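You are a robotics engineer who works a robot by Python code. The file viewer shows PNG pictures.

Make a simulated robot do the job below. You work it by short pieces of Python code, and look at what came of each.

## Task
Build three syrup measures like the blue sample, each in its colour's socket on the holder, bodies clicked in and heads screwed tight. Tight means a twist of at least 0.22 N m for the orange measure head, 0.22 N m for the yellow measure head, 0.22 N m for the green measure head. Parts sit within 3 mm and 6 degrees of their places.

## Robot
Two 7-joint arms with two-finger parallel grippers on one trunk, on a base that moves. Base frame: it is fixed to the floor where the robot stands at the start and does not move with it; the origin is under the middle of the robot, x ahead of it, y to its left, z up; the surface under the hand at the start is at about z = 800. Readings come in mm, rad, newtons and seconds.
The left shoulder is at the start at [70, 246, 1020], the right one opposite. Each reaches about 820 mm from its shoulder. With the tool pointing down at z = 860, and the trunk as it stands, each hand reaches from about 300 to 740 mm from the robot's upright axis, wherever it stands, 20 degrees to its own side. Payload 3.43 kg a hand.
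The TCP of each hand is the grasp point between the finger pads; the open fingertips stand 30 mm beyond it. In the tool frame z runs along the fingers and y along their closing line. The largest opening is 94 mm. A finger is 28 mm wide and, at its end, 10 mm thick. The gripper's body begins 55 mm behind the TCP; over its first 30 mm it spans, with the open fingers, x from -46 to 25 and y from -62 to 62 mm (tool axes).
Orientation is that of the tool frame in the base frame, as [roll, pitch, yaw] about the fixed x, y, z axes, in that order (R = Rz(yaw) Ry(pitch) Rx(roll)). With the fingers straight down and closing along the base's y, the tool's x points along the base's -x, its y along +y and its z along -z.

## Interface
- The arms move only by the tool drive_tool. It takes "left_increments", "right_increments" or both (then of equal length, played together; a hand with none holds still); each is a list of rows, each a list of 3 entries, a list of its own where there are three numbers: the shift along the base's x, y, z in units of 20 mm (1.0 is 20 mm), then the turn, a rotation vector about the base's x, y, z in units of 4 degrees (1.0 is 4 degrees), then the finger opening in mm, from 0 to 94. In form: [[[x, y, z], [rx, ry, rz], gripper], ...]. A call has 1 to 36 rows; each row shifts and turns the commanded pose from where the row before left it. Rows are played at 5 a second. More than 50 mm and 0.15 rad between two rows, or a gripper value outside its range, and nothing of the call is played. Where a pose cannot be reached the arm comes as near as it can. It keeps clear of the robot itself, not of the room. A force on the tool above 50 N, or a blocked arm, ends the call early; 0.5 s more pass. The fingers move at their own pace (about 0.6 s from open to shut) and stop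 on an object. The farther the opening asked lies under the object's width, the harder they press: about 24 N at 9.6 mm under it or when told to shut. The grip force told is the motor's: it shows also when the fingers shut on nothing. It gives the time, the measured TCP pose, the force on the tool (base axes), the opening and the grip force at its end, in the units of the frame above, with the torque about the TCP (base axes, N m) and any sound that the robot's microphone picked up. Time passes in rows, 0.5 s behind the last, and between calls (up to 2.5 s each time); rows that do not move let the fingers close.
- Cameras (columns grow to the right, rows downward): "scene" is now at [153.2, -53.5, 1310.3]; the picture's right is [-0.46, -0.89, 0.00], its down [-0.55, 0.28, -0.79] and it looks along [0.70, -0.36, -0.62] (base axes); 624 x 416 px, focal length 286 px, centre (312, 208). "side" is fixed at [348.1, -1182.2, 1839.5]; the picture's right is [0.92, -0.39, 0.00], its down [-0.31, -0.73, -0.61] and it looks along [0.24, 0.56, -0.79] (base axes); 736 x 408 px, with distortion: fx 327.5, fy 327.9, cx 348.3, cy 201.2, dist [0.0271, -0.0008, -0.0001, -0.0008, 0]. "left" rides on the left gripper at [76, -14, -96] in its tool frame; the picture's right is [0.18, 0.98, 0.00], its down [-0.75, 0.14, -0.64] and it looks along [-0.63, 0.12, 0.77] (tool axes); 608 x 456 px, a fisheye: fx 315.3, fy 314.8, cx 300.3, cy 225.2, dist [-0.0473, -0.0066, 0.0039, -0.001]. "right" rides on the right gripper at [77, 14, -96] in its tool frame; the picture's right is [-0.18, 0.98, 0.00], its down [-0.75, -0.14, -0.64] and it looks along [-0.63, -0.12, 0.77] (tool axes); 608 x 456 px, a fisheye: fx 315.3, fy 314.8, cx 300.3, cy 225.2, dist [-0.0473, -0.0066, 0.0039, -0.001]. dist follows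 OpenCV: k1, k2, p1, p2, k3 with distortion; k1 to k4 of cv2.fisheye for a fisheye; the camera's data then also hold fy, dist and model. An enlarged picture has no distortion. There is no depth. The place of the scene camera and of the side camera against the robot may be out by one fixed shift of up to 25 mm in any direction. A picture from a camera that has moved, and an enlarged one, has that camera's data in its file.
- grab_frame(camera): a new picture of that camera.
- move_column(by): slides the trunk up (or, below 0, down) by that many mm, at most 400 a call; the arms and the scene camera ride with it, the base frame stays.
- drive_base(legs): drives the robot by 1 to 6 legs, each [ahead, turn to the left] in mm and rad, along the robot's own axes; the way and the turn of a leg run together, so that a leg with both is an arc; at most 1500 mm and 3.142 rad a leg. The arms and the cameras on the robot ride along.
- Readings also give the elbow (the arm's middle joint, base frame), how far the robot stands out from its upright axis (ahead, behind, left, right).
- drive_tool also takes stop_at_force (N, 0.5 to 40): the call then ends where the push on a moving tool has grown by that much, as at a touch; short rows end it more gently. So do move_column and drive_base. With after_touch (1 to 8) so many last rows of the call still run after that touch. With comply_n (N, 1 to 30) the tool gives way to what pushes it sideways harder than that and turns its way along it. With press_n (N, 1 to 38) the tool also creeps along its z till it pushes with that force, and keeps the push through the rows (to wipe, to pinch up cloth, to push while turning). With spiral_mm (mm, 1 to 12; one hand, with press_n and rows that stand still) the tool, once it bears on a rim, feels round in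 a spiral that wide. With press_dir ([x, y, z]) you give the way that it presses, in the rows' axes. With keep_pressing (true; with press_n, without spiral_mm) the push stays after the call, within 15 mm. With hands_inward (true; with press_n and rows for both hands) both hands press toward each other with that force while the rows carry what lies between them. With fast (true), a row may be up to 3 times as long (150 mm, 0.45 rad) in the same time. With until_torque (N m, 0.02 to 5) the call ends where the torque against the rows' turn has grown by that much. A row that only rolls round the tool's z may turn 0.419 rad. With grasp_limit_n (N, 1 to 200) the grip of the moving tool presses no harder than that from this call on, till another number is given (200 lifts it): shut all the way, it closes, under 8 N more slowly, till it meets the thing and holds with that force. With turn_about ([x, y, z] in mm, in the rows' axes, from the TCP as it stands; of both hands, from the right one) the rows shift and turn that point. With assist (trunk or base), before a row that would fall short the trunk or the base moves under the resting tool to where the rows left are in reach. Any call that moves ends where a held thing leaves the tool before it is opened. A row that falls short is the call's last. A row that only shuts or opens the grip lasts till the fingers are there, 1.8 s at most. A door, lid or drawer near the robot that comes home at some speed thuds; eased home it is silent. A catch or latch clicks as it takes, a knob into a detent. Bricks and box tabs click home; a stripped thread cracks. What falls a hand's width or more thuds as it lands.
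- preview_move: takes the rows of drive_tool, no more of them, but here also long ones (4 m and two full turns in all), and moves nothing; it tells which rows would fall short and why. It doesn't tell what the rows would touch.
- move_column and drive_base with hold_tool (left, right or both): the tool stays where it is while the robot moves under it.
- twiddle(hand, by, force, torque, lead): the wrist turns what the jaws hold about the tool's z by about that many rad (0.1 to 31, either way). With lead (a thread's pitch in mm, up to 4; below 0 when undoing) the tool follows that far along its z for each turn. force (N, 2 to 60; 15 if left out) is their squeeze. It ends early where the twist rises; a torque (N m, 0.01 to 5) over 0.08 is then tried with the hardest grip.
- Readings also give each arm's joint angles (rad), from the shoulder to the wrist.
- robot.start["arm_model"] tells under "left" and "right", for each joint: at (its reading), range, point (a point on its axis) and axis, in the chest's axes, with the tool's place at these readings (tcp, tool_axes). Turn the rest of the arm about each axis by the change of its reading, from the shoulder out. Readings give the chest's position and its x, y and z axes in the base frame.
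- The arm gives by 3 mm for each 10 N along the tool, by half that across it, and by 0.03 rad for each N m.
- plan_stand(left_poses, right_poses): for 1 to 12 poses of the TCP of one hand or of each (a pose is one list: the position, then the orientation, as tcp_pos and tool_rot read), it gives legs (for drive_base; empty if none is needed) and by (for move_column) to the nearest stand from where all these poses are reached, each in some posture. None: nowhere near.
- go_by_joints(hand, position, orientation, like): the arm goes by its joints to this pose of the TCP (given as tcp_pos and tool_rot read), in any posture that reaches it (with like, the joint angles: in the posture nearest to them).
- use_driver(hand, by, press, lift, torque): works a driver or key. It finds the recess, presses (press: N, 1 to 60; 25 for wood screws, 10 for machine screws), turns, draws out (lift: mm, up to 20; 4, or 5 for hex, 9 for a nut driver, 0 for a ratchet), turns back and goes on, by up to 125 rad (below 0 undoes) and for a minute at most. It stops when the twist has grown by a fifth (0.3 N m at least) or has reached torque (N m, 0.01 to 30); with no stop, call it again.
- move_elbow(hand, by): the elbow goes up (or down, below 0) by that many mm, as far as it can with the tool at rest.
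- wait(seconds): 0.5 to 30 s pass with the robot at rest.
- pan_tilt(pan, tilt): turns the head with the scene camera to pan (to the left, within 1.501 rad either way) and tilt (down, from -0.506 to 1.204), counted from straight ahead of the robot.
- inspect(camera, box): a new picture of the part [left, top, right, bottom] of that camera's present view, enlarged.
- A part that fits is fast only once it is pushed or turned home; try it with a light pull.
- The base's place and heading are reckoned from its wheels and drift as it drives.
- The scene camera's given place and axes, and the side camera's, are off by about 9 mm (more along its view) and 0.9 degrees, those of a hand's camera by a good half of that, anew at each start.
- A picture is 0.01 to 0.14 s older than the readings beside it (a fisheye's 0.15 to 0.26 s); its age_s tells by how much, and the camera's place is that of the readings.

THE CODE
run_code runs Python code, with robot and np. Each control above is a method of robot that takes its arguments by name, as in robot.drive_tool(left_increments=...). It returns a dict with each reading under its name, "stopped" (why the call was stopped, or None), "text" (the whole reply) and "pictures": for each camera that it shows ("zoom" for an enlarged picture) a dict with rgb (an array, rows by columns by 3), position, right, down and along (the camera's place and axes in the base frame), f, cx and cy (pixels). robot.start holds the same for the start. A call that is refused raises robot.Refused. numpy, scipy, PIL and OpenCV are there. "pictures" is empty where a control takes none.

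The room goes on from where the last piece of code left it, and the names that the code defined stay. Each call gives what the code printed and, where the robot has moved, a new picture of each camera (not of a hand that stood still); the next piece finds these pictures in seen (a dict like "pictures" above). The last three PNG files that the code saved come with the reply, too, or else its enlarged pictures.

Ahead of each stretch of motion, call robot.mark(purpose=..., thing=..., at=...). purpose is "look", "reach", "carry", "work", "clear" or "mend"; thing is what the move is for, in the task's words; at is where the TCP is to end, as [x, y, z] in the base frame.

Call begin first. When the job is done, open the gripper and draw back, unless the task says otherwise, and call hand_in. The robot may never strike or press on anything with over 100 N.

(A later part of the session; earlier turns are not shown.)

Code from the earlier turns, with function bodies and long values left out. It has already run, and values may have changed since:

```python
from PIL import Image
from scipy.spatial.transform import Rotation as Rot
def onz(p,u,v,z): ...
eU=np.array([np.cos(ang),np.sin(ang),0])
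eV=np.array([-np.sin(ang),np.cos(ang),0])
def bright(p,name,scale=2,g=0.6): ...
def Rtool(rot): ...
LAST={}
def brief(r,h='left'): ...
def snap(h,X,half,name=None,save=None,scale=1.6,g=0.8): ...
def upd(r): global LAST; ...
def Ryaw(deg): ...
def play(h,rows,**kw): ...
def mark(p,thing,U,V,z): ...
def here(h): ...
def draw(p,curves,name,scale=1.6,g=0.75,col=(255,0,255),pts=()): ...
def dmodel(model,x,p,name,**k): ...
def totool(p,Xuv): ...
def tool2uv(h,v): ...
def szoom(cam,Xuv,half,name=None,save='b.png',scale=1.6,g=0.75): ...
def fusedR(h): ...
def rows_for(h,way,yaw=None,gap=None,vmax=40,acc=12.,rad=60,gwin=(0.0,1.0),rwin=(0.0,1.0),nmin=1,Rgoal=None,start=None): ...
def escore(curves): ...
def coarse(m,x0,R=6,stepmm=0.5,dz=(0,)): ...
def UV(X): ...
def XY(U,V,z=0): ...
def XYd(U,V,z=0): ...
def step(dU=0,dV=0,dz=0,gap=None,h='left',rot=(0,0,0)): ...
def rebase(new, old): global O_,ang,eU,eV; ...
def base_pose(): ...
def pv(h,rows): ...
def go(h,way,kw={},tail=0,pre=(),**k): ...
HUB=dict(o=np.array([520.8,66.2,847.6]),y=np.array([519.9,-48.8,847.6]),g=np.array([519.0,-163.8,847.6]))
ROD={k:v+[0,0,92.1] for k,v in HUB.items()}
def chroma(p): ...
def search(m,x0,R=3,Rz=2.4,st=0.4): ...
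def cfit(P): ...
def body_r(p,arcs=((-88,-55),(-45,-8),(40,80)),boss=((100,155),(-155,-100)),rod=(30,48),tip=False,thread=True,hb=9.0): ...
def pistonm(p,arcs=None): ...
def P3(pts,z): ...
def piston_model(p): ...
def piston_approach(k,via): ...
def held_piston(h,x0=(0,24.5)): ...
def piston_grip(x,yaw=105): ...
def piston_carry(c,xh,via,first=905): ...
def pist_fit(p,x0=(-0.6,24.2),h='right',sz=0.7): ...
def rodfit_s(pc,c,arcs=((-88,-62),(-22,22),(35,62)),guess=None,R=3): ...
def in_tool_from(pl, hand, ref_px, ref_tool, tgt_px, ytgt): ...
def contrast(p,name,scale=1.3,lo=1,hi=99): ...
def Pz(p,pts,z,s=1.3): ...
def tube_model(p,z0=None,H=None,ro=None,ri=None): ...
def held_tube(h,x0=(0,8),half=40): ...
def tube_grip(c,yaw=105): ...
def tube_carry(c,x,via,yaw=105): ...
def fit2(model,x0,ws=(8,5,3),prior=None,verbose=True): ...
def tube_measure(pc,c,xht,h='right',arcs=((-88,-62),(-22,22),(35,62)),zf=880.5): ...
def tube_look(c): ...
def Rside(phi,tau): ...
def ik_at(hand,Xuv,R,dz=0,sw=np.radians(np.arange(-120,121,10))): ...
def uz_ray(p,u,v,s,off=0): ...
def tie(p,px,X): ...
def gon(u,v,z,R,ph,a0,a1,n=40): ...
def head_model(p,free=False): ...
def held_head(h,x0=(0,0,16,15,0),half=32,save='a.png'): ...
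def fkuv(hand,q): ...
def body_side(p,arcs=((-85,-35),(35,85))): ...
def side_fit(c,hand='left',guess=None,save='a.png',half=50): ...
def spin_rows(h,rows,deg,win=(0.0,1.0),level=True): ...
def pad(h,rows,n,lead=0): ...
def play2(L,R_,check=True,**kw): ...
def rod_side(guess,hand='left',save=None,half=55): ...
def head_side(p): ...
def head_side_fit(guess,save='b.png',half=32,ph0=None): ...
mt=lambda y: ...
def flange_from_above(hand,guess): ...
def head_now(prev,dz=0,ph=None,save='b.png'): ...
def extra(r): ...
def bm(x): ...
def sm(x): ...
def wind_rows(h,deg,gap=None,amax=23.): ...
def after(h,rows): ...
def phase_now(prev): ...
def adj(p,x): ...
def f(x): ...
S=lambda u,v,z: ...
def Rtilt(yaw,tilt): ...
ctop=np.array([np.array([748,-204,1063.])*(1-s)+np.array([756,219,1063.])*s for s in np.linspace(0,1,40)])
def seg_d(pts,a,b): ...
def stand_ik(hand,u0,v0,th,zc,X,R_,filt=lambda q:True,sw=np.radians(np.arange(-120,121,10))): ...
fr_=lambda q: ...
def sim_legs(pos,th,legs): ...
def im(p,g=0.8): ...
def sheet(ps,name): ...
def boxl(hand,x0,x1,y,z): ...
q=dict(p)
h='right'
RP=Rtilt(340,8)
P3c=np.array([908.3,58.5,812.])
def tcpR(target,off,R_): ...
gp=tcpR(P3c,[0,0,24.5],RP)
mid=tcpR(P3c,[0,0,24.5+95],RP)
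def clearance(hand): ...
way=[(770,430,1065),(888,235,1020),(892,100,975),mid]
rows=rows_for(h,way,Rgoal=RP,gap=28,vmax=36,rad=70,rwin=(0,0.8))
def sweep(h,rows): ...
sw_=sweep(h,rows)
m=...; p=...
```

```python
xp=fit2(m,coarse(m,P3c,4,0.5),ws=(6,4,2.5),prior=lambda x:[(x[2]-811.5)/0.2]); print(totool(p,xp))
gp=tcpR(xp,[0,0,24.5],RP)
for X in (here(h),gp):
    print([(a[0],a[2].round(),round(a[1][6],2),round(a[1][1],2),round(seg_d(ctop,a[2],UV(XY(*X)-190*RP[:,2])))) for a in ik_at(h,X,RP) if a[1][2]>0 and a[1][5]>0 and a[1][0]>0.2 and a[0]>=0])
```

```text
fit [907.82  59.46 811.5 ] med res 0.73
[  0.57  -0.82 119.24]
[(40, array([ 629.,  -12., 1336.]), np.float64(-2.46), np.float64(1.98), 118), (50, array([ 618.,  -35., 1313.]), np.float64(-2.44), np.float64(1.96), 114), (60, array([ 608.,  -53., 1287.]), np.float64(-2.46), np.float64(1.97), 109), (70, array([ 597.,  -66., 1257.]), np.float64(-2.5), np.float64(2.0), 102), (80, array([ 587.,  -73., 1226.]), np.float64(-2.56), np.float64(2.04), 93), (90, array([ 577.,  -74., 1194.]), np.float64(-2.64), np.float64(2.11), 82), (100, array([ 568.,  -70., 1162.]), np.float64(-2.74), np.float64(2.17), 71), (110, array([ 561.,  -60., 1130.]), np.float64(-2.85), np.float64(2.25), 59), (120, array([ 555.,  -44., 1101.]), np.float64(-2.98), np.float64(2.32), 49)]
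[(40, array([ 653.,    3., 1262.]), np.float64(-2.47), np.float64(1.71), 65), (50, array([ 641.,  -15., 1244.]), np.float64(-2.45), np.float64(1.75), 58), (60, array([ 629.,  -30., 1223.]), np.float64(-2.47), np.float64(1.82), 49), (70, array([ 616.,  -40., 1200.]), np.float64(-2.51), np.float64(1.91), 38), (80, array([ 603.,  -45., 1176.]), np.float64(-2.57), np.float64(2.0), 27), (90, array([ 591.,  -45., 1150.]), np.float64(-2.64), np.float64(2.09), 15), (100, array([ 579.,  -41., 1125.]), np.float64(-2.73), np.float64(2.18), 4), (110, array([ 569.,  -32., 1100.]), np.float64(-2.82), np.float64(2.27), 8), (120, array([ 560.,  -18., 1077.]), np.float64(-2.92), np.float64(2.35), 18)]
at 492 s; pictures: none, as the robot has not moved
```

```python
r=upd(robot.move_elbow(hand='right',by=115)); brief(r,h); print(clearance(h))
p=snap(h,XY(*(xp-[0,0,5])),30); m=piston_model(p); xp=fit2(m,coarse(m,xp,3,0.5),ws=(6,4,2.5),prior=lambda x:[(x[2]-811.5)/0.2])
pre=tcpR(xp,[0,0,24.5+32],RP)
go(h,[pre],Rgoal=RP,vmax=16,acc=6); print(clearance(h))
p=snap(h,XY(*(xp-[0,0,5])),24); m=piston_model(p); xp=fit2(m,coarse(m,xp,3,0.5),ws=(6,4,2.5),prior=lambda x:[(x[2]-811.5)/0.3]); dmodel(m,xp,p,'a.png',scale=1.2); print(totool(p,xp))
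szoom('side',(800,60,1020),170,save='b.png',scale=1.6)
```

```text
stopped: None | t 494.1 | UV [893.34  64.96 929.2 ] rot [3.141, 0.14, 2.484] F [0.2, 0.6, 0.3] T [-0.01, -0.01, 0.0] gap 28.4 grip 0.1 q [0.147, 2.023, 1.96, 1.531, 2.009, 0.719, -2.524] chest 1252.2
('elbow', array([ 638.,   15., 1355.]), 'wrist', array([ 869.,   73., 1117.]), 'forearm to card top', 121, 'upper', 313)
fit [908.61  60.43 811.51] med res 0.72
stopped: None | t 495.8 | UV [902.23  62.47 866.  ] rot [-3.139, 0.14, 2.478] F [-0.2, 0.1, -1.4] T [0.0, 0.01, -0.02] gap 28.4 grip 0.1 q [0.087, 1.827, 1.997, 1.375, 1.937, 0.675, -2.482] chest 1254.5
    ["right joints allow a turn about the tool's z of: [5.934, -0.524]", 'stops so far: 2']
   elbow [ 654.52   18.43 1300.5 ]
('elbow', array([ 656.,   19., 1303.]), 'wrist', array([ 876.,   74., 1055.]), 'forearm to card top', 87, 'upper', 258)
fit [908.4   60.2  811.12] med res 0.54
[ 1.15  0.14 55.26]
at 496 s; pictures: scene, right, side, a.png, b.png
```

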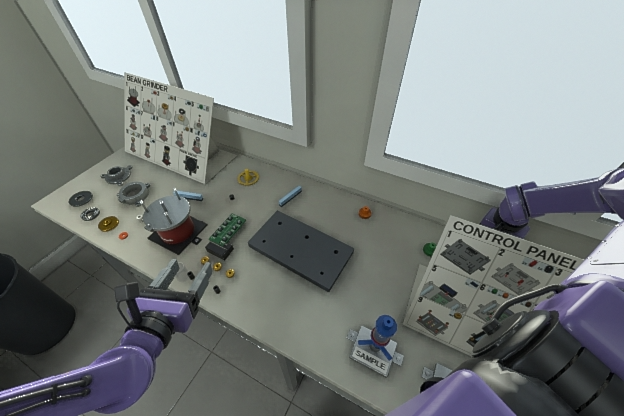

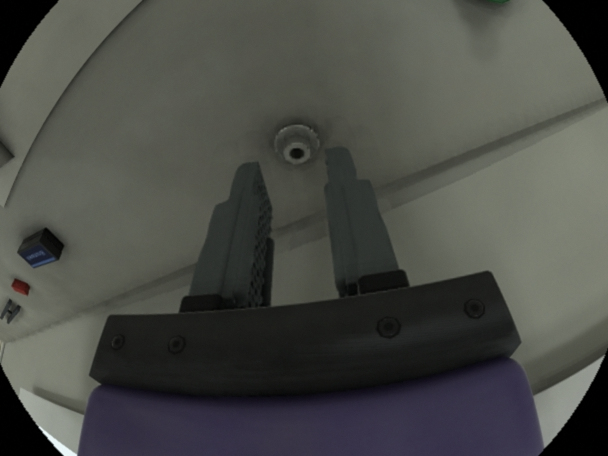

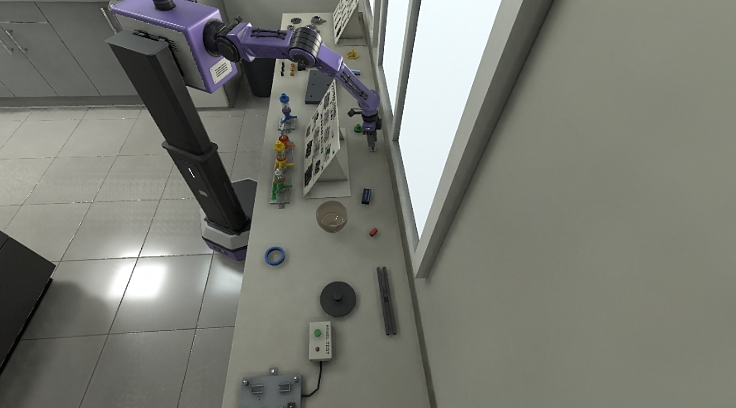

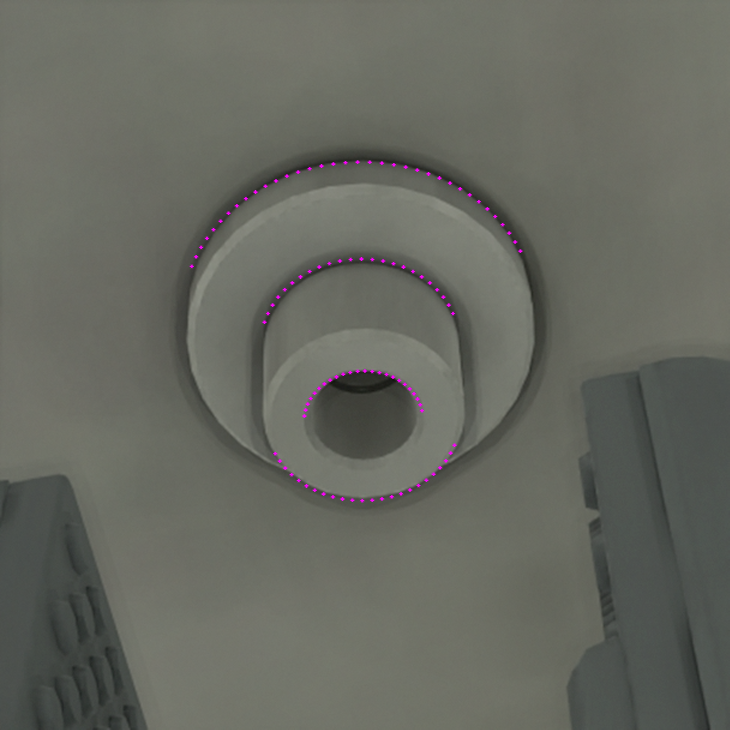

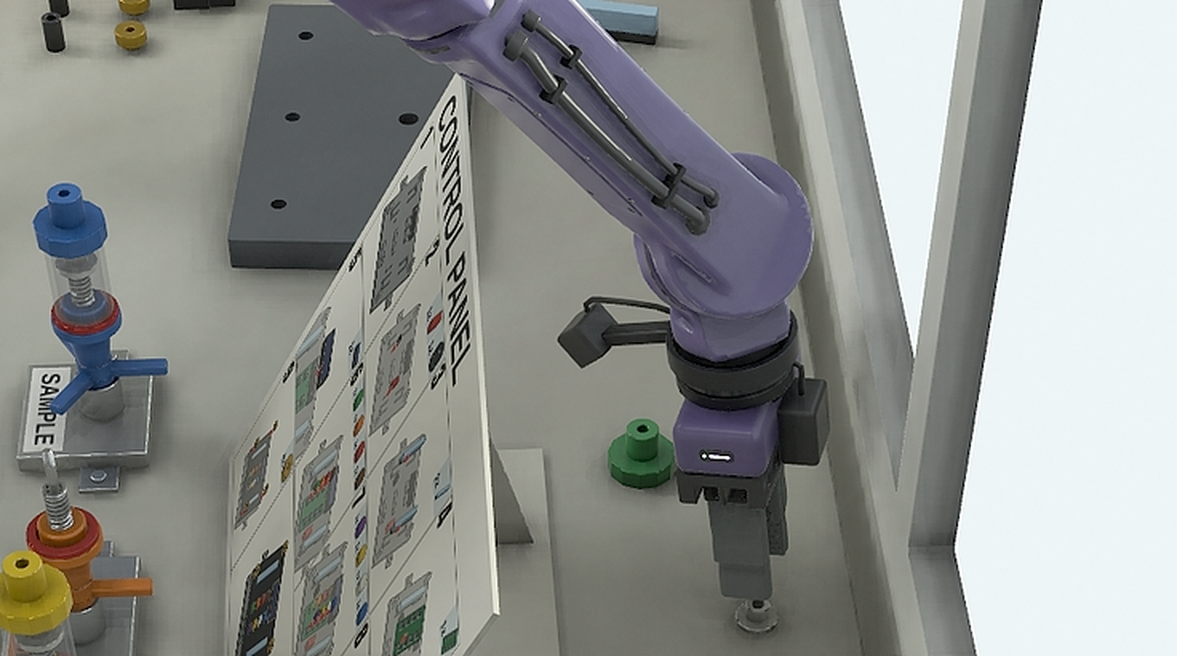

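```python
g=tcpR(xp,[0,0,24.8],RP)
rows=rows_for(h,[tcpR(xp,[0,0,38],RP),g],gap=23,vmax=12,acc=6,rad=10)+[step(gap=g_,h=h) for g_ in (18,14,9.5,9.5)]
play(h,rows); print(clearance(h))
p2=snap(h,XY(*tool2uv(h,[0,0,32])),22)
def pist_fit2(p,x0,h='right',sz=0.4):
    sg=1 if h=='left' else -1
    def m(x):
        y=0.05; c,s=np.cos(x[2]),np.sin(x[2])
        def A(r,dz,a0,a1,n):
            t=np.radians(np.linspace(a0*sg,a1*sg,n)); Q=np.stack([x[0]+c*r*np.cos(t)+s*dz,y+r*np.sin(t),x[1]+c*dz-s*r*np.cos(t)],1); return (p,p['tcp']+Q@Rtool(p['rot']).T)
        return [A(12.8,11.7,-22,45,24),A(12.35,9,-22,45,24),A(7.0,9,-35,60,20),A(4.09,0,-40,200,36),A(6.62,0,-35,80,20),A(6.7,0,140,200,16)]
    b=max(((escore(m([x0[0]+dx,x0[1],x0[2]])),x0[0]+dx) for dx in np.arange(-2,2.1,0.25)))[1]
    x=fit2(m,[b,x0[1],x0[2]],ws=(6,4,2.5),prior=lambda x:[(x[1]-x0[1])/sz,(x[2]-x0[2])/0.01]); return x,dmodel(m,x,p,None,scale=1.2)
dn=Rtool(LAST['right_tool_rot']).T@np.array([0,0,-1.]); print(dn)
xh,im_=pist_fit2(p2,(0,24.8,np.arcsin(dn[0]))); Image.fromarray(im_).save('a.png')
```

```text
stopped: None | t 498.0 | UV [905.28  63.13 835.1 ] rot [-3.137, 0.138, 2.478] F [-0.5, -0.8, 0.6] T [-0.01, 0.05, 0.0] gap 12.8 grip 8.4 q [0.101, 1.721, 1.993, 1.279, 1.897, 0.677, -2.489] chest 1254.5
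    ["right joints allow a turn about the tool's z of: [5.934, -0.524]", 'stops so far: 2']
('elbow', array([ 660.,   19., 1272.]), 'wrist', array([ 879.,   73., 1024.]), 'forearm to card top', 69, 'upper', 229)
[0.14 0.   0.99]
fit [-1.99 24.67  0.14] med res 0.72
at 498 s; pictures: scene, right, side, a.png
```

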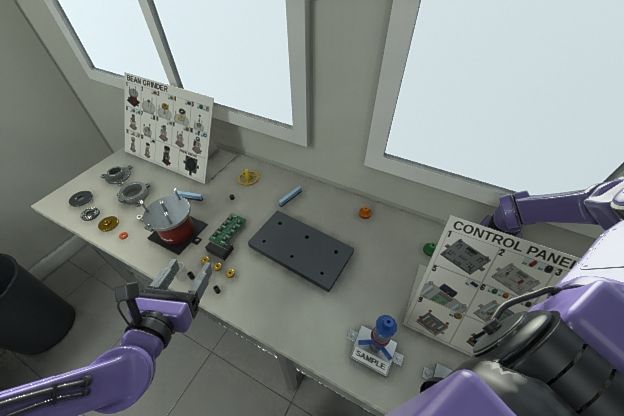

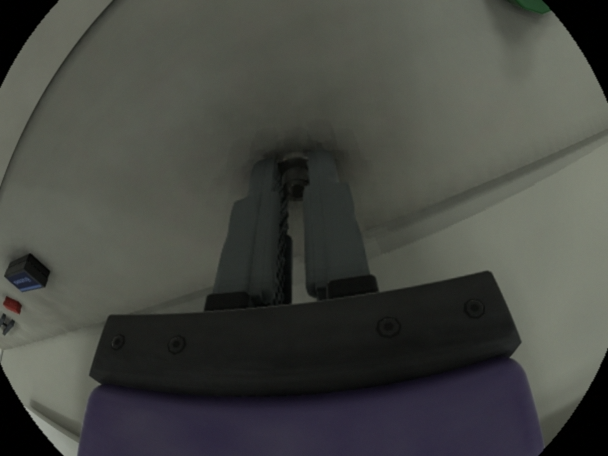

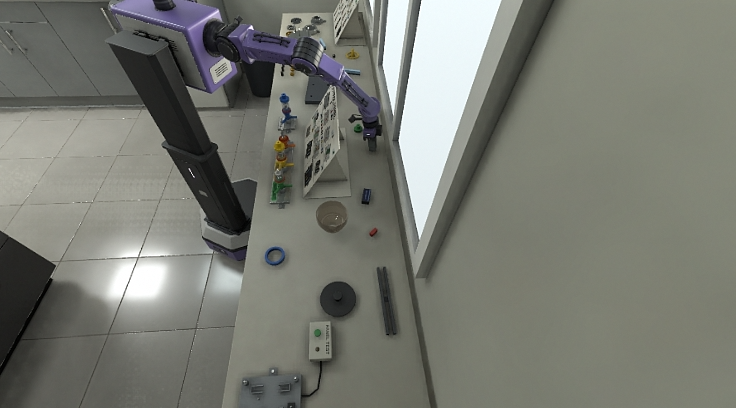

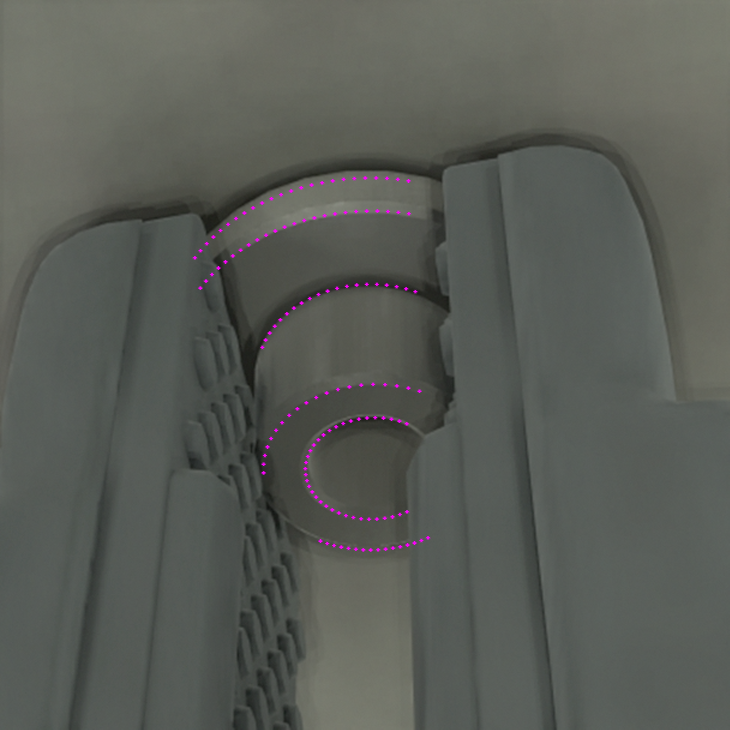

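```python
ctop=np.array([np.array([746,-208,1063.])*(1-s)+np.array([755,213,1063.])*s for s in np.linspace(0,1,40)])
cside=np.array([np.array([605,211,803.])*(1-s)+np.array([755,213,1063.])*s for s in np.linspace(0,1,20)]); call=np.vstack([ctop,cside])
u0,v0=base_pose()[0]; print(u0,v0)
fl_=lambda q:q[2]>0 and q[5]<0
LT={'t3':((460,800,857),Ryaw(0+120)),'t3H':((460,800,960),Ryaw(120)),'oh':((898,421,833),Rtilt(40,5)),'gh':((851,199,832),Ryaw(60)),'o':((521,64,965),Ryaw(120)),'oH':((521,64,1030),Ryaw(120)),'g':((517,-167,965),Ryaw(120)),'gH':((517,-167,1010),Ryaw(120))}
for th in (-30,-24,-18):
    for zc in (1130,1190,1250):
        o=[]
        for n,(X,R_) in LT.items():
            s=[a for a in stand_ik('left',u0,v0,th,zc,X,R_,fl_) if -100<=a[0]<=10]
            o.append('%s:%s'%(n,('%d..%d'%(s[0][0],s[-1][0])+(' cl '+str([round(seg_d(call,a[2],a[3])) for a in s if a[0]%30==0]) if n=='gh' else '')) if s else '--'))
        print(th,zc,' '.join(o))
```

```text
151.56368055565267 207.97876873502895
-30 1130 t3:-30..10 t3H:-- oh:-100..-20 gh:-100..-10 cl [64, 56, 44] o:-100..0 oH:-100..0 g:-100..-30 gH:-100..-30
-30 1190 t3:-50..10 t3H:-10..10 oh:-100..-20 gh:-100..-10 cl [58, 53, 45] o:-100..0 oH:-100..0 g:-100..-40 gH:-100..-40
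-30 1250 t3:-60..10 t3H:-40..10 oh:-100..-10 gh:-100..-10 cl [49, 48, 43] o:-100..-10 oH:-100..0 g:-100..-50 gH:-100..-40
-24 1130 t3:-60..10 t3H:-- oh:-100..-20 gh:-100..-10 cl [59, 51, 39] o:-100..0 oH:-100..0 g:-- gH:--
-24 1190 t3:-70..10 t3H:-40..10 oh:-100..-10 gh:-100..-10 cl [51, 46, 38] o:-100..0 oH:-100..0 g:-- gH:--
-24 1250 t3:-80..10 t3H:-70..10 oh:-100..0 gh:-100..0 cl [38, 36, 32, 25] o:-100..-10 oH:-100..0 g:-- gH:--
-18 1130 t3:-100..10 t3H:-100..-50 oh:-100..-10 gh:-100..0 cl [49, 43, 34, 23] o:-100..0 oH:-100..0 g:-- gH:--
-18 1190 t3:-100..10 t3H:-100..10 oh:-100..-10 gh:-100..-10 cl [36, 33, 28] o:-100..0 oH:-100..0 g:-- gH:--
-18 1250 t3:-100..10 t3H:-100..10 oh:-- gh:-- o:-100..-10 oH:-100..0 g:-- gH:--
at 498 s; pictures: none, as the robot has not moved
```

```python
def holdpose(c,phi,tau=15,back=0):
    R_=Rside(phi,tau); return UV(XY(c[0],c[1],877)-(14+back)*R_[:,2]),R_
OC=(521,64); GC=(517,-167)
def show(hand,st,n,X,R_,filt=lambda q:True,sws=range(-120,121,30),card=False):
    s=stand_ik(hand,*st,X,R_,filt)
    print('   ',n,[(a[0],a[1].round(1).tolist())+((round(seg_d(call,a[2],a[3])),) if card else ()) for a in s if a[0] in sws])
for st in ((u0,v0,-16,1170),(u0,v0,-24,1170)):
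    print(st)
    show('right',st,'piston o',(518,65,975),RP,lambda q:q[2]>0 and q[5]>0,(30,60,90))
    for phi in (0,20): show('right',st,'hold o %d'%phi,*holdpose(OC,phi),sws=(60,90,120))
    show('right',st,'hold o pre',*holdpose(OC,15,back=70),sws=(60,90,120))
    show('left',st,'oh',(898,421,833),Rtilt(40,5),fl_,(-90,-60,-30)); show('left',st,'o',(521,64,975),Ryaw(120),fl_,(-90,-60,-30)); show('left',st,'t3',(460,800,900),Ryaw(120),fl_,(-90,-60,-30))
for st in ((u0,v0,-38,1170),(u0,v0,-46,1170)):
    print(st)
    for phi in (-20,0): show('right',st,'hold g %d'%phi,*holdpose(GC,phi),sws=(60,90,120))
    show('left',st,'gh',(851,199,832),Ryaw(60),fl_,(-90,-60,-30),True); show('left',st,'g',(517,-167,975),Ryaw(120),fl_,(-90,-60,-30))
```

```text
(np.float64(151.56368055565267), np.float64(207.97876873502895), -16, 1170)
    piston o [(30, [2.5, 0.1, 0.8, 2.1, 1.9, 0.9, -1.9]), (60, [2.1, 0.4, 1.1, 2.1, 1.3, 1.4, -1.9]), (90, [1.6, 0.5, 1.6, 2.1, 0.8, 1.9, -2.1])]
    hold o 0 [(60, [1.7, 0.1, 0.6, 2.3, -2.5, -2.2, 0.1]), (60, [1.7, 0.1, 0.6, 2.3, -0.9, 2.2, 1.7]), (90, [1.3, 0.5, 0.9, 2.3, -1.1, 2.0, 1.4]), (120, [0.8, 0.7, 1.3, 2.3, -1.2, 1.7, 1.2])]
    hold o 20 [(60, [1.7, 0.5, 0.5, 2.3, -1.1, 1.6, 1.8]), (90, [1.2, 0.9, 0.9, 2.3, 2.7, -1.2, -0.9]), (90, [1.2, 0.9, 0.9, 2.3, -1.1, 1.2, 1.6]), (120, [0.4, 1.0, 1.7, 2.3, 2.6, -0.8, -1.4]), (120, [0.4, 1.0, 1.7, 2.3, -1.0, 0.8, 1.3])]
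    hold o pre [(60, [1.7, 0.4, 0.4, 2.5, -1.3, 2.0, 1.6]), (90, [1.4, 0.8, 0.7, 2.5, 2.8, -1.6, -0.7]), (90, [1.4, 0.8, 0.7, 2.5, -1.3, 1.6, 1.5]), (120, [0.5, 1.1, 1.4, 2.5, 2.5, -1.1, -1.2]), (120, [0.5, 1.1, 1.4, 2.5, -1.3, 1.1, 1.3])]
    oh [(-90, [1.3, 0.5, 1.6, 0.5, -1.3, -1.5, 1.5]), (-60, [1.5, 0.5, 1.1, 0.5, -0.8, -1.4, 1.4]), (-30, [1.6, 0.4, 0.5, 0.5, -0.3, -1.2, 1.2])]
    o [(-90, [1.6, 0.3, 1.6, 1.8, -1.0, -1.9, -1.8]), (-60, [2.0, 0.2, 1.2, 1.8, -0.8, -1.4, -2.0]), (-30, [2.4, -0.0, 0.9, 1.8, -0.4, -1.0, -2.4])]
    t3 [(-90, [1.7, 2.4, 1.3, 1.9, -1.2, -1.7, 2.3]), (-60, [1.1, 2.4, 1.4, 1.9, -1.0, -1.2, 2.1]), (-30, [0.5, 2.3, 1.6, 1.9, -0.7, -0.8, 1.8])]
(np.float64(151.56368055565267), np.float64(207.97876873502895), -24, 1170)
    piston o [(30, [2.4, 0.0, 0.9, 2.0, 2.0, 0.9, -2.0]), (60, [2.0, 0.3, 1.2, 2.0, 1.4, 1.4, -2.0]), (90, [1.6, 0.4, 1.6, 2.0, 0.8, 1.9, -2.2])]
    hold o 0 [(60, [1.7, 0.1, 0.6, 2.2, -2.6, -2.0, -0.1]), (60, [1.7, 0.1, 0.6, 2.2, -0.8, 2.0, 1.7]), (90, [1.3, 0.4, 0.9, 2.2, -1.0, 1.8, 1.4]), (120, [0.8, 0.6, 1.4, 2.2, -1.1, 1.5, 1.2])]
    hold o 20 [(60, [1.7, 0.4, 0.6, 2.2, -1.0, 1.4, 1.9]), (90, [1.3, 0.7, 1.0, 2.2, 2.7, -1.1, -1.0]), (90, [1.3, 0.7, 1.0, 2.2, -1.0, 1.1, 1.6]), (120, [0.6, 0.8, 1.6, 2.2, 2.7, -0.8, -1.5]), (120, [0.6, 0.8, 1.6, 2.2, -0.9, 0.8, 1.2])]
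    hold o pre [(60, [1.7, 0.3, 0.5, 2.4, -1.1, 1.8, 1.7]), (90, [1.4, 0.8, 0.8, 2.4, 2.8, -1.4, -0.8]), (90, [1.4, 0.8, 0.8, 2.4, -1.2, 1.4, 1.5]), (120, [0.6, 1.0, 1.5, 2.4, 2.6, -1.0, -1.3]), (120, [0.6, 1.0, 1.5, 2.4, -1.1, 1.0, 1.3])]
    oh [(-90, [1.2, 0.9, 1.7, 0.9, -1.3, -1.5, 1.6]), (-60, [1.6, 0.8, 1.0, 0.9, -0.9, -1.3, 1.5]), (-30, [1.8, 0.7, 0.4, 0.9, -0.4, -1.1, 1.3])]
    o [(-90, [1.6, 0.5, 1.6, 2.0, -1.0, -1.9, -1.7]), (-60, [2.1, 0.4, 1.1, 2.0, -0.8, -1.4, -2.0]), (-30, [2.4, 0.1, 0.8, 2.0, -0.5, -1.0, -2.3])]
    t3 [(-60, [1.2, 2.5, 1.3, 1.8, -1.0, -1.2, 2.0]), (-30, [0.6, 2.5, 1.4, 1.8, -0.6, -0.8, 1.7])]
(np.float64(151.56368055565267), np.float64(207.97876873502895), -38, 1170)
    hold g -20 [(60, [1.7, 0.5, 0.7, 2.1, -0.8, 1.5, 1.9]), (90, [1.2, 0.8, 1.2, 2.1, -0.9, 1.3, 1.5]), (120, [0.5, 0.8, 1.9, 2.1, 2.8, -1.0, -1.4]), (120, [0.5, 0.8, 1.9, 2.1, -0.8, 1.0, 1.2])]
    hold g 0 [(60, [1.7, 0.7, 0.7, 2.0, 2.6, -1.0, -0.5]), (60, [1.7, 0.7, 0.7, 2.0, -1.0, 1.0, 2.1]), (90, [1.1, 1.0, 1.4, 2.0, 2.6, -0.6, -1.1]), (90, [1.1, 1.0, 1.4, 2.0, -0.9, 0.6, 1.7]), (120, [0.3, 0.8, 2.2, 2.0, -0.3, 0.4, 0.9])]
    gh [(-90, [1.2, 1.0, 1.7, 1.3, -1.3, -1.6, 2.4], 65), (-60, [1.7, 0.9, 0.9, 1.3, -0.9, -1.2, 2.3], 59), (-30, [2.0, 0.6, 0.3, 1.3, -0.5, -0.9, 2.0], 51)]
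    g [(-90, [1.6, 0.0, 1.6, 1.2, -1.0, -1.9, -1.7]), (-60, [1.9, -0.0, 1.1, 1.2, -0.7, -1.5, -2.0]), (-30, [2.1, -0.2, 0.8, 1.2, -0.2, -1.3, -2.3])]
(np.float64(151.56368055565267), np.float64(207.97876873502895), -46, 1170)
    hold g -20 [(60, [1.6, 0.3, 0.7, 2.0, -0.7, 1.4, 1.9]), (90, [1.2, 0.6, 1.2, 2.0, -0.8, 1.2, 1.5]), (120, [0.7, 0.6, 1.8, 2.0, -0.8, 1.0, 1.2])]
    hold g 0 [(60, [1.6, 0.5, 0.7, 1.9, 2.6, -0.9, -0.5]), (60, [1.6, 0.5, 0.7, 1.9, -1.0, 0.9, 2.2]), (90, [1.2, 0.8, 1.3, 1.9, 2.6, -0.6, -1.1]), (90, [1.2, 0.8, 1.3, 1.9, -0.8, 0.6, 1.8]), (120, [0.5, 0.7, 2.0, 1.9, -0.2, 0.4, 0.8])]
    gh [(-90, [0.9, 1.2, 2.1, 1.4, -1.3, -1.6, 2.5], 67), (-60, [1.9, 1.2, 0.7, 1.4, -1.0, -1.2, 2.3], 62), (-30, [2.1, 0.8, 0.1, 1.4, -0.6, -0.9, 2.0], 55)]
    g [(-90, [1.6, 0.3, 1.6, 1.4, -1.0, -1.9, -1.6]), (-60, [1.9, 0.2, 1.1, 1.4, -0.7, -1.5, -1.9]), (-30, [2.2, -0.0, 0.7, 1.4, -0.3, -1.2, -2.2])]
at 498 s; pictures: none, as the robot has not moved
```

```python
P=here(h); mark('carry','piston',518,65,952)
way=[(894,66,930),(878,80,1090),(790,95,1140),(690,100,1125)]
rows=rows_for(h,way,vmax=32,rad=50); print(len(rows),pv(h,rows),sweep(h,rows))
T=np.array(LAST['right_tcp_pos']); dmin=1e9
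for a,b,c in rows:
    T=T+np.array(a)*20; dmin=min(dmin,np.linalg.norm(ctop-UV(T+37*RP[:,2]),axis=1).min())
print('piston to card top',dmin)
q0=np.array(LAST['left_joint angles']); PKL=np.array([440,772,1020.])
sol=[a for a in ik_at('left',PKL,Ryaw(108)) if fl_(a[1])]; print([(a[0],a[1].round(2).tolist()) for a in sol])
```

```text
17 every row is in reach ('max U', np.float64(957.0), 'camera to card top', np.float64(32.0), 'body to card top', np.float64(69.0))
piston to card top 33.75393019521638
[(-120, [1.32, -0.04, 2.03, 0.7, -1.41, -2.04, 2.17]), (-110, [1.38, -0.02, 1.87, 0.7, -1.28, -1.97, 2.15]), (-100, [1.44, -0.01, 1.71, 0.7, -1.15, -1.89, 2.13]), (-90, [1.5, -0.0, 1.54, 0.7, -1.03, -1.81, 2.1]), (-80, [1.57, -0.01, 1.38, 0.7, -0.89, -1.74, 2.06]), (-70, [1.63, -0.03, 1.22, 0.7, -0.76, -1.67, 2.02]), (-60, [1.69, -0.05, 1.06, 0.7, -0.62, -1.6, 1.97]), (-50, [1.74, -0.09, 0.9, 0.7, -0.47, -1.54, 1.91]), (-40, [1.79, -0.13, 0.74, 0.7, -0.31, -1.48, 1.85]), (-30, [1.83, -0.18, 0.59, 0.7, -0.15, -1.44, 1.79]), (-20, [1.86, -0.24, 0.43, 0.7, 0.03, -1.41, 1.72]), (-10, [1.88, -0.3, 0.28, 0.7, 0.21, -1.39, 1.66]), (0, [1.9, -0.36, 0.12, 0.7, 0.39, -1.38, 1.6])]
at 498 s; pictures: scene, side
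```

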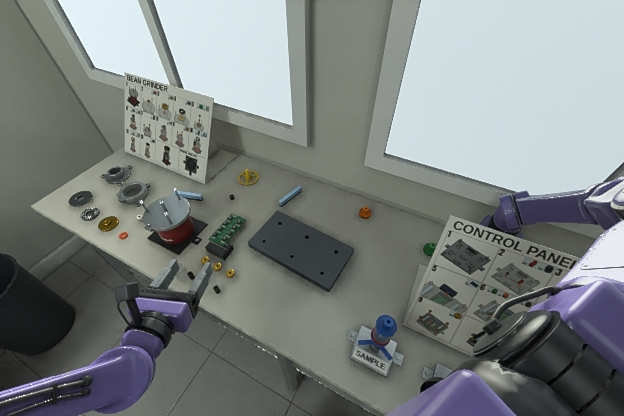

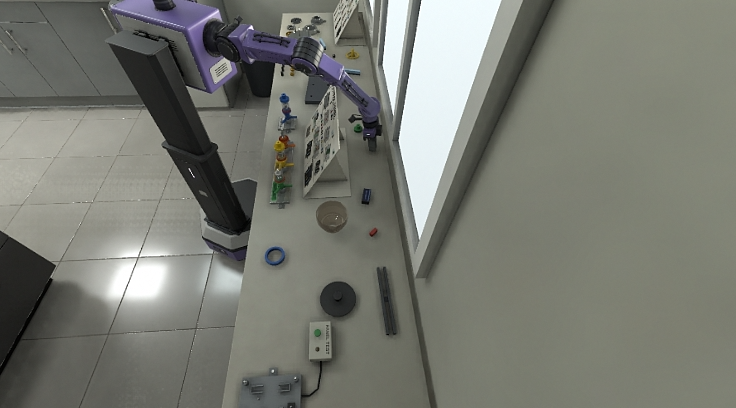

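```python
way=[(888,68,905),(878,80,1090),(790,95,1140),(690,100,1125)]
rows=rows_for(h,way,vmax=32,rad=50); print(len(rows),pv(h,rows),sweep(h,rows))
play(h,rows); print(clearance(h))
q1=[a[1] for a in sol if a[0]==-70][0]
for s in np.linspace(0,1,11):
    X,R_,pts=fkuv('left',q0+(q1-q0)*s); z=R_[:,2]; x=R_[:,0]
    print(round(s,1),X.round(),'z',np.array([z@eU,z@eV,z[2]]).round(2),'x',np.array([x@eU,x@eV,x[2]]).round(2),'wrist',pts[5].round())
```

```text
17 every row is in reach ('max U', np.float64(956.0), 'camera to card top', np.float64(27.0), 'body to card top', np.float64(62.0))
stopped: None | t 502.0 | UV [ 690.59   99.67 1124.  ] rot [-3.138, 0.142, 2.483] F [0.7, 0.2, 0.2] T [-0.02, -0.01, -0.03] gap 12.8 grip 7.9 q [1.772, 2.56, 1.733, 2.443, 0.674, 2.323, -2.742] chest 1250.9
    ["right joints allow a turn about the tool's z of: [6.109, -0.175]", 'stops so far: 2']
('elbow', array([ 455., -132., 1211.]), 'wrist', array([ 664.,  109., 1314.]), 'forearm to card top', 264, 'upper', 328)
0.0 [ 411.  652. 1010.] z [ 0.91  0.33 -0.26] x [0.24 0.09 0.97] wrist [ 239.  590. 1059.]
0.1 [ 445.  651. 1006.] z [ 0.93  0.19 -0.3 ] x [ 0.32 -0.07  0.94] wrist [ 268.  615. 1064.]
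0.2 [ 472.  652. 1001.] z [ 0.92  0.07 -0.37] x [ 0.38 -0.24  0.89] wrist [ 296.  639. 1072.]
0.3 [491. 656. 995.] z [ 0.88 -0.02 -0.47] x [ 0.42 -0.39  0.82] wrist [ 323.  661. 1084.]
0.4 [503. 664. 990.] z [ 0.81 -0.09 -0.57] x [ 0.45 -0.54  0.72] wrist [ 349.  681. 1099.]
0.5 [509. 677. 986.] z [ 0.72 -0.12 -0.68] x [ 0.46 -0.66  0.6 ] wrist [ 372.  699. 1115.]
0.6 [507. 693. 984.] z [ 0.61 -0.12 -0.79] x [ 0.45 -0.76  0.47] wrist [ 392.  716. 1134.]
0.7 [499. 712. 986.] z [ 0.47 -0.11 -0.87] x [ 0.44 -0.83  0.34] wrist [ 410.  732. 1153.]
0.8 [485. 732. 992.] z [ 0.33 -0.08 -0.94] x [ 0.41 -0.89  0.21] wrist [ 424.  747. 1171.]
0.9 [ 466.  752. 1002.] z [ 0.17 -0.04 -0.99] x [ 0.36 -0.93  0.1 ] wrist [ 434.  760. 1190.]
1.0 [ 441.  772. 1016.] z [-0. -0. -1.] x [ 0.31 -0.95  0.  ] wrist [ 441.  772. 1206.]
at 502 s; pictures: scene, right, side
```

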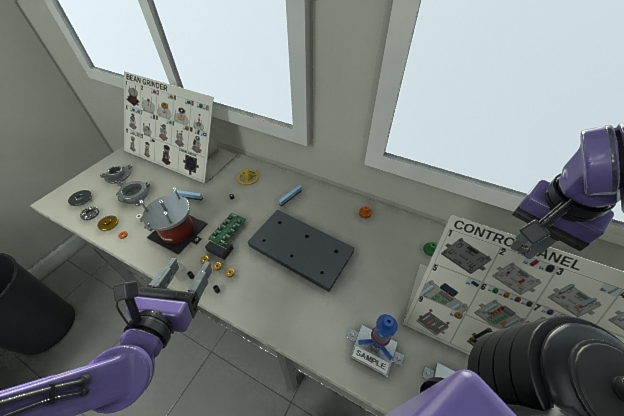

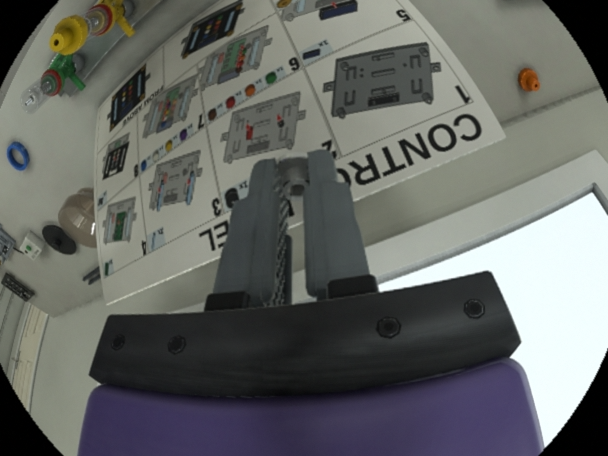

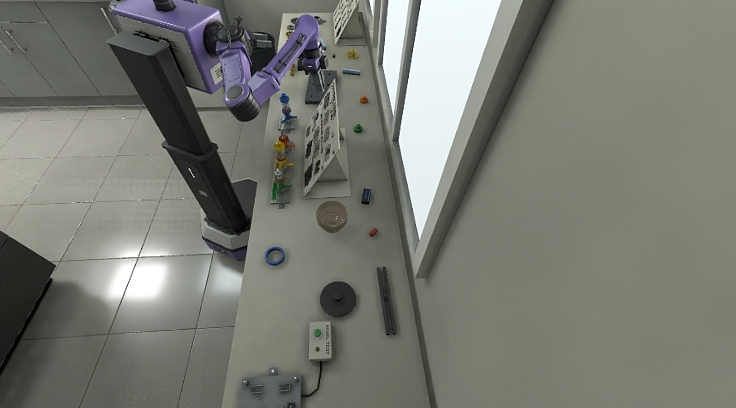

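```python
mark('reach','clear tube',460,800,861)
r=upd(robot.go_by_joints(hand='left',position=[float(a) for a in XY(*PKL)],orientation=[float(a) for a in Rot.from_matrix(Ryaw(108)).as_euler('xyz')],like=[float(a) for a in q1])); brief(r,'left')
mark('carry','piston',518,65,952)
r=upd(robot.drive_base(legs=[[0,float(np.radians(-19-base_pose()[1]))]],hold_tool='both')); brief(r,'left'); brief(r,'right'); print(base_pose(),extra(r))
```

```text
stopped: None | t 505.4 | UV [ 440.07  770.38 1019.5 ] rot [-3.14, -0.002, -1.569] F [-1.3, -0.6, 0.4] T [-0.05, 0.01, 0.01] gap 60.5 grip 0.0 q [1.613, -0.012, 1.272, 0.716, -0.801, -1.684, 2.032] chest 1252.9
stopped: None | t 516.0 | UV [ 459.67  761.35 1020.2 ] rot [3.14, 0.003, -1.604] F [-0.4, -0.8, -0.3] T [0.0, -0.01, 0.01] gap 60.5 grip 0.1 q [1.946, 2.36, 1.307, 2.042, -1.091, -2.098, 2.438] chest 1249.3
stopped: None | t 516.0 | UV [ 684.91   80.09 1125.9 ] rot [-3.137, 0.137, 2.44] F [0.2, 0.3, -0.1] T [-0.01, -0.03, -0.01] gap 12.8 grip 7.9 q [1.768, 0.353, 1.501, 1.471, 1.012, 1.894, -2.416] chest 1249.3
(array([152.89, 210.4 ]), np.float64(-9.735564723822252)) ['clock: 516.0', 'stops so far: 2', 'cut short: leg 1']
at 516 s; pictures: scene, right, left, side
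```

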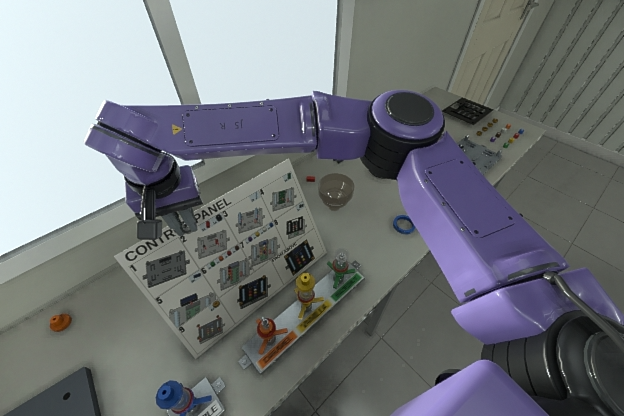

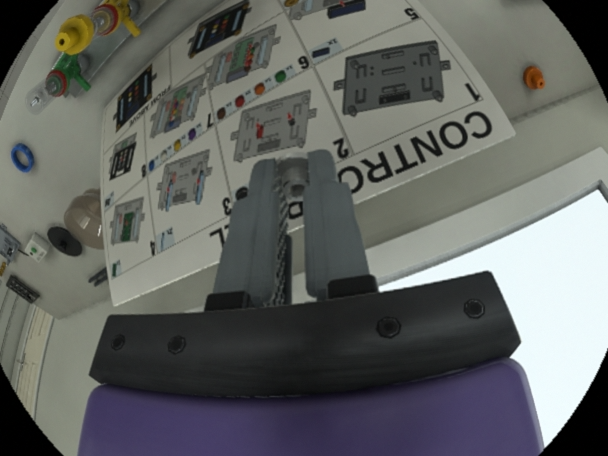

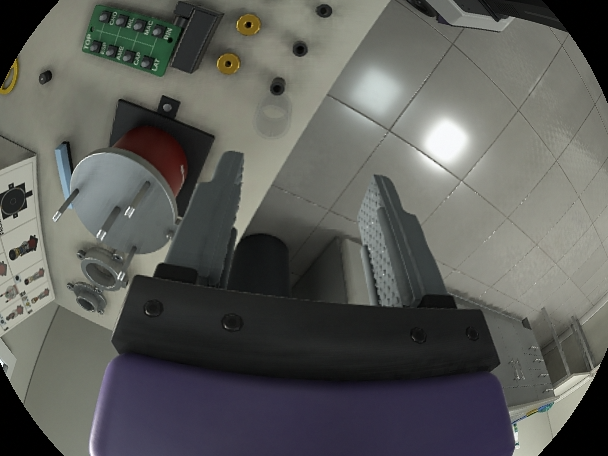

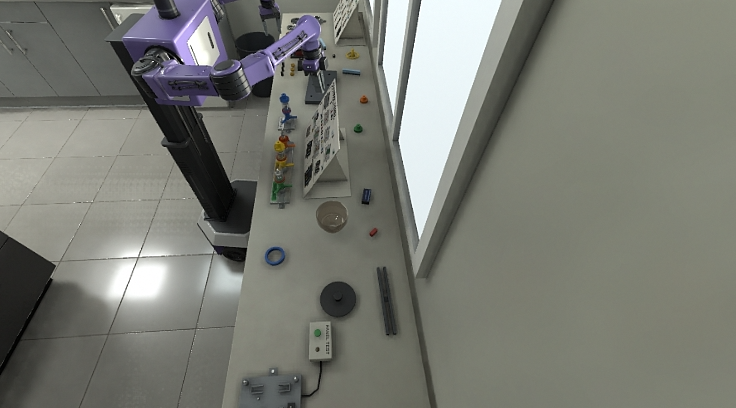

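```python
pT=snap('left',XY(462,797,830),45); pY=snap('right',XY(519,0,930),90); pO=snap('right',XY(901,421,815),50)
sheet([pT],'a.png'); sheet([pY,pO],'b.png')
ps_=szoom('scene',(520,-50,900),150,'sc2',save='c.png',scale=1.8)
```

```text
[(608, 608, 3)]
[(608, 608, 3), (608, 608, 3)]
at 516 s; pictures: a.png, b.png, c.png
```

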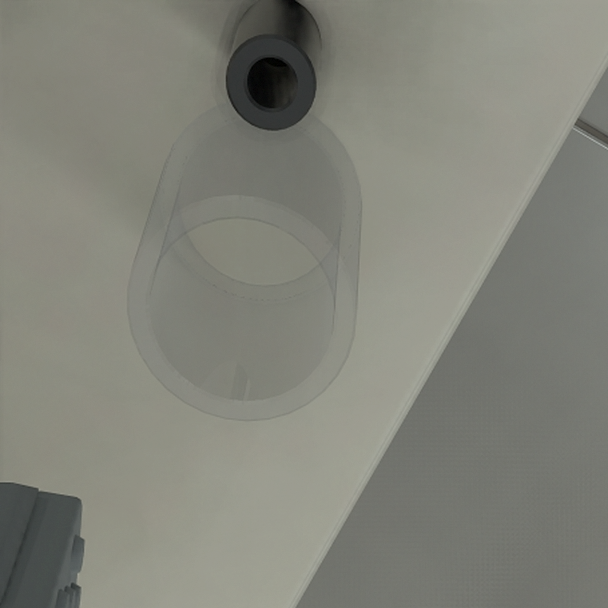

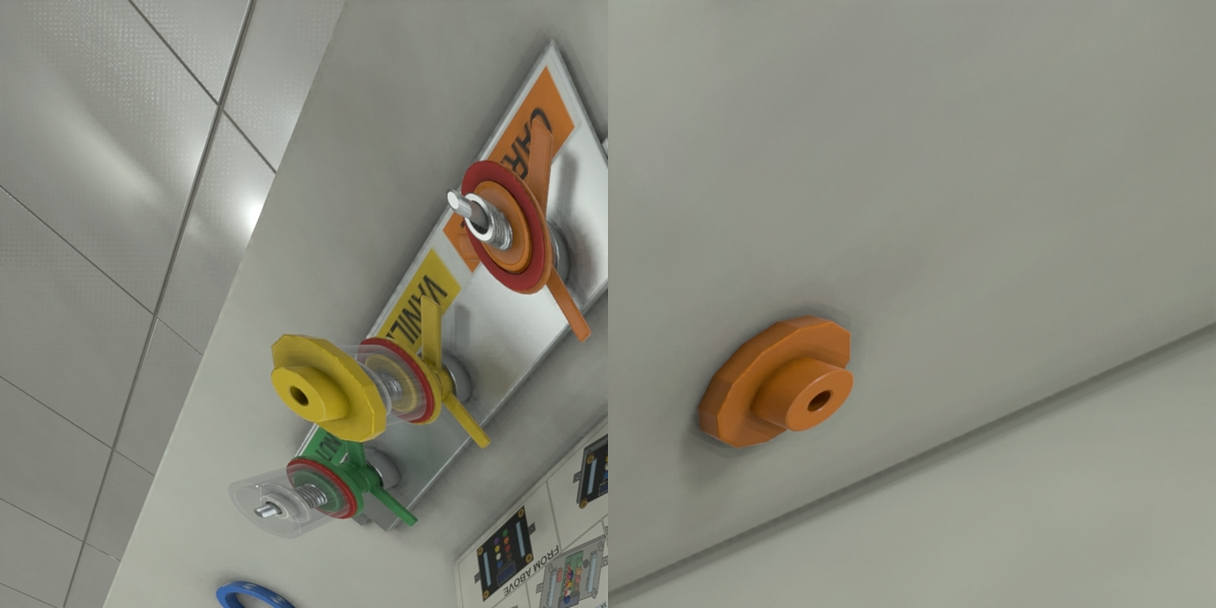

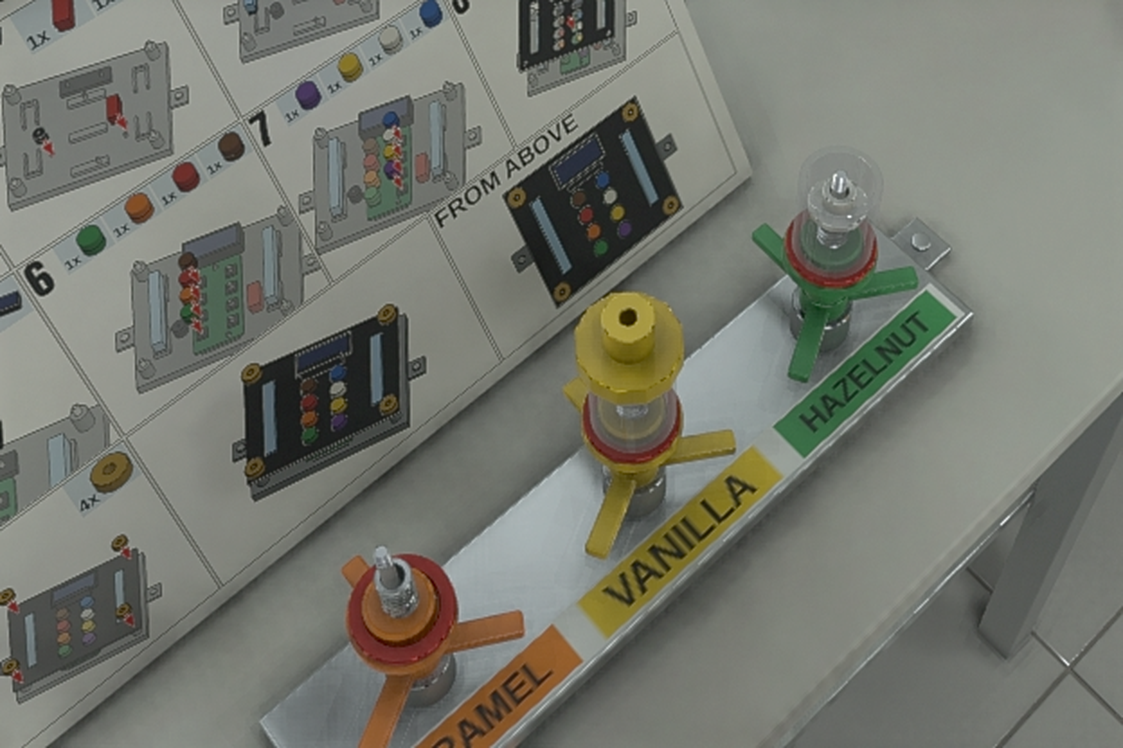

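```python
c3=cfit(Pz(pT,[(128,305),(160,385),(245,420),(325,388),(358,305),(320,222),(240,195)],849.2,1)); print('t3',c3)
new=[c3[0],UV(onz(pY,452,198,940))[:2],UV(onz(pY,299,396,965.5))[:2],UV(onz(pY,257,512,940))[:2],UV(onz(pO,819-608,402,830))[:2]]
print(np.array(new).round(1))
rebase(new,[(460.4,799.5),(520.5,62),(519,-53),(517.3,-168),(901,421.5)])
print(base_pose(),here('left'),here('right'))
T3=cfit(Pz(pT,[(128,305),(160,385),(245,420),(325,388),(358,305),(320,222),(240,195)],849.2,1))[0]
for c,px,z in (('o',(452,198),940),('y',(299,396),965.5),('g',(257,512),940)):
    HUB[c]=np.r_[UV(onz(pY,*px,z))[:2],847.6]; ROD[c]=HUB[c]+[0,0,92.1]
OH=UV(onz(pO,819-608,402,830)); print(T3,HUB,OH,'spacer',UV(onz(pT,271,83,824)))
E=np.stack([eU,eV,[0,0,1.]]); RP=Rtilt(340,8)
```

```text
t3 (array([474.99, 792.04]), np.float64(17.59312588874063), np.float64(0.3106942903319185))
[[ 475.   792. ]
 [ 514.7   60.8]
 [ 511.5  -53.7]
 [ 505.7 -169.6]
 [ 904.5  405. ]]
rebased by 1.58 [  7.29 -10.49] residual [[-0.1, -5.2], [-0.4, 2.4], [1.1, 2.9], [0.2, 1.9], [-0.7, -2.2]]
(array([154.32, 204.04]), np.float64(-8.15528959713738)) [ 445.79  763.24 1020.2 ] [ 689.73   88.46 1125.9 ]
[460.26 794.34] {'o': array([520.12,  64.44, 847.6 ]), 'y': array([520.05, -50.07, 847.6 ]), 'g': array([ 517.48, -166.06,  847.6 ])} [900.28 419.34 830.  ] spacer [468.74 769.56 824.  ]
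at 516 s; pictures: none, as the robot has not moved
```

```python
h='right'
pb_=[xh[0]+12*np.sin(xh[2]),0.05,xh[1]+12*np.cos(xh[2])]
t=tcpR(ROD['o']+[0,0,17],pb_,RP)
mark('carry','piston',*(t-[0,0,42]))
R_rows=rows_for('right',[(600,75,1095),(t[0],t[1],1030),t],Rgoal=RP,vmax=30,rad=45)
L_rows=rows_for('left',[(T3[0],T3[1],950),(T3[0],T3[1],895)],yaw=108,gap=50,vmax=22,acc=8,rad=30)
n=max(len(R_rows),len(L_rows)); r=play2(pad('left',L_rows,n),pad('right',R_rows,n))
p=snap('right',XY(*(HUB['o']+[0,0,66])),46); pc=chroma(p)
p2=snap('right',XY(*tool2uv('right',[0,0,32])),22)
xh2,im_=pist_fit2(p2,xh); Image.fromarray(im_).save('b.png')
def rodfit_s(pc,c,arcs=((-88,-62),(-22,22),(35,62)),guess=None,R=3,zf=880.5,save='a.png'):
    m=body_r(pc,arcs=arcs,boss=((95,135),(-135,-95)),rod=(37,48),hb=9.5)
    b=search(m,np.r_[HUB[c][:2],zf] if guess is None else guess,R=R)
    x=fit2(m,np.r_[b,0,0],ws=(6,4,2.5),prior=lambda x:[x[3]/0.003,x[4]/0.003,(x[2]-zf)/0.7])
    tip=x[:3]+60.12*np.array([x[3],x[4],1]); print('flange',totool(pc,x[:3]),'tip',totool(pc,tip),'lean',np.degrees(x[3:5])); dmodel(m,x,pc,save,scale=1.4); return x,tip
xo,tip=rodfit_s(pc,'o',arcs=((-85,-50),(50,85)))
bot=tool2uv('right',[xh2[0]+12*np.sin(xh2[2]),0.05,xh2[1]+12*np.cos(xh2[2])]); print('move',tip-bot)
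```

```text
stopped: None | t 518.6 | UV [460.35 796.57 894.9 ] rot [-3.14, 0.0, -1.594] F [-0.2, 0.0, -0.4] T [-0.01, 0.03, -0.04] gap 50.4 grip 0.1 q [2.169, 2.347, 0.929, 1.775, -1.452, -1.787, 2.164] chest 1245.9
stopped: None | t 518.6 | UV [515.24  67.92 991.7 ] rot [3.141, 0.138, 2.454] F [0.1, 0.6, 0.7] T [-0.04, -0.02, 0.0] gap 12.8 grip 7.9 q [1.55, 0.689, 1.379, 2.22, 0.763, 1.733, -1.908] chest 1245.9
["left joints allow a turn about the tool's z of: [5.061, -0.873]", "right joints allow a turn about the tool's z of: [5.934, -1.396]", 'stops so far: 2']
fit [-2.1  24.94  0.14] med res 0.75
fit [521.16  65.31 881.25  -0.     0.  ] med res 0.33
flange [  8.8   -0.5  110.29] tip [ 0.58 -0.42 50.73] lean [-0.04  0.06]
move [  0.67  -0.73 -13.91]
at 519 s; pictures: scene, right, left, side, b.png, a.png
```

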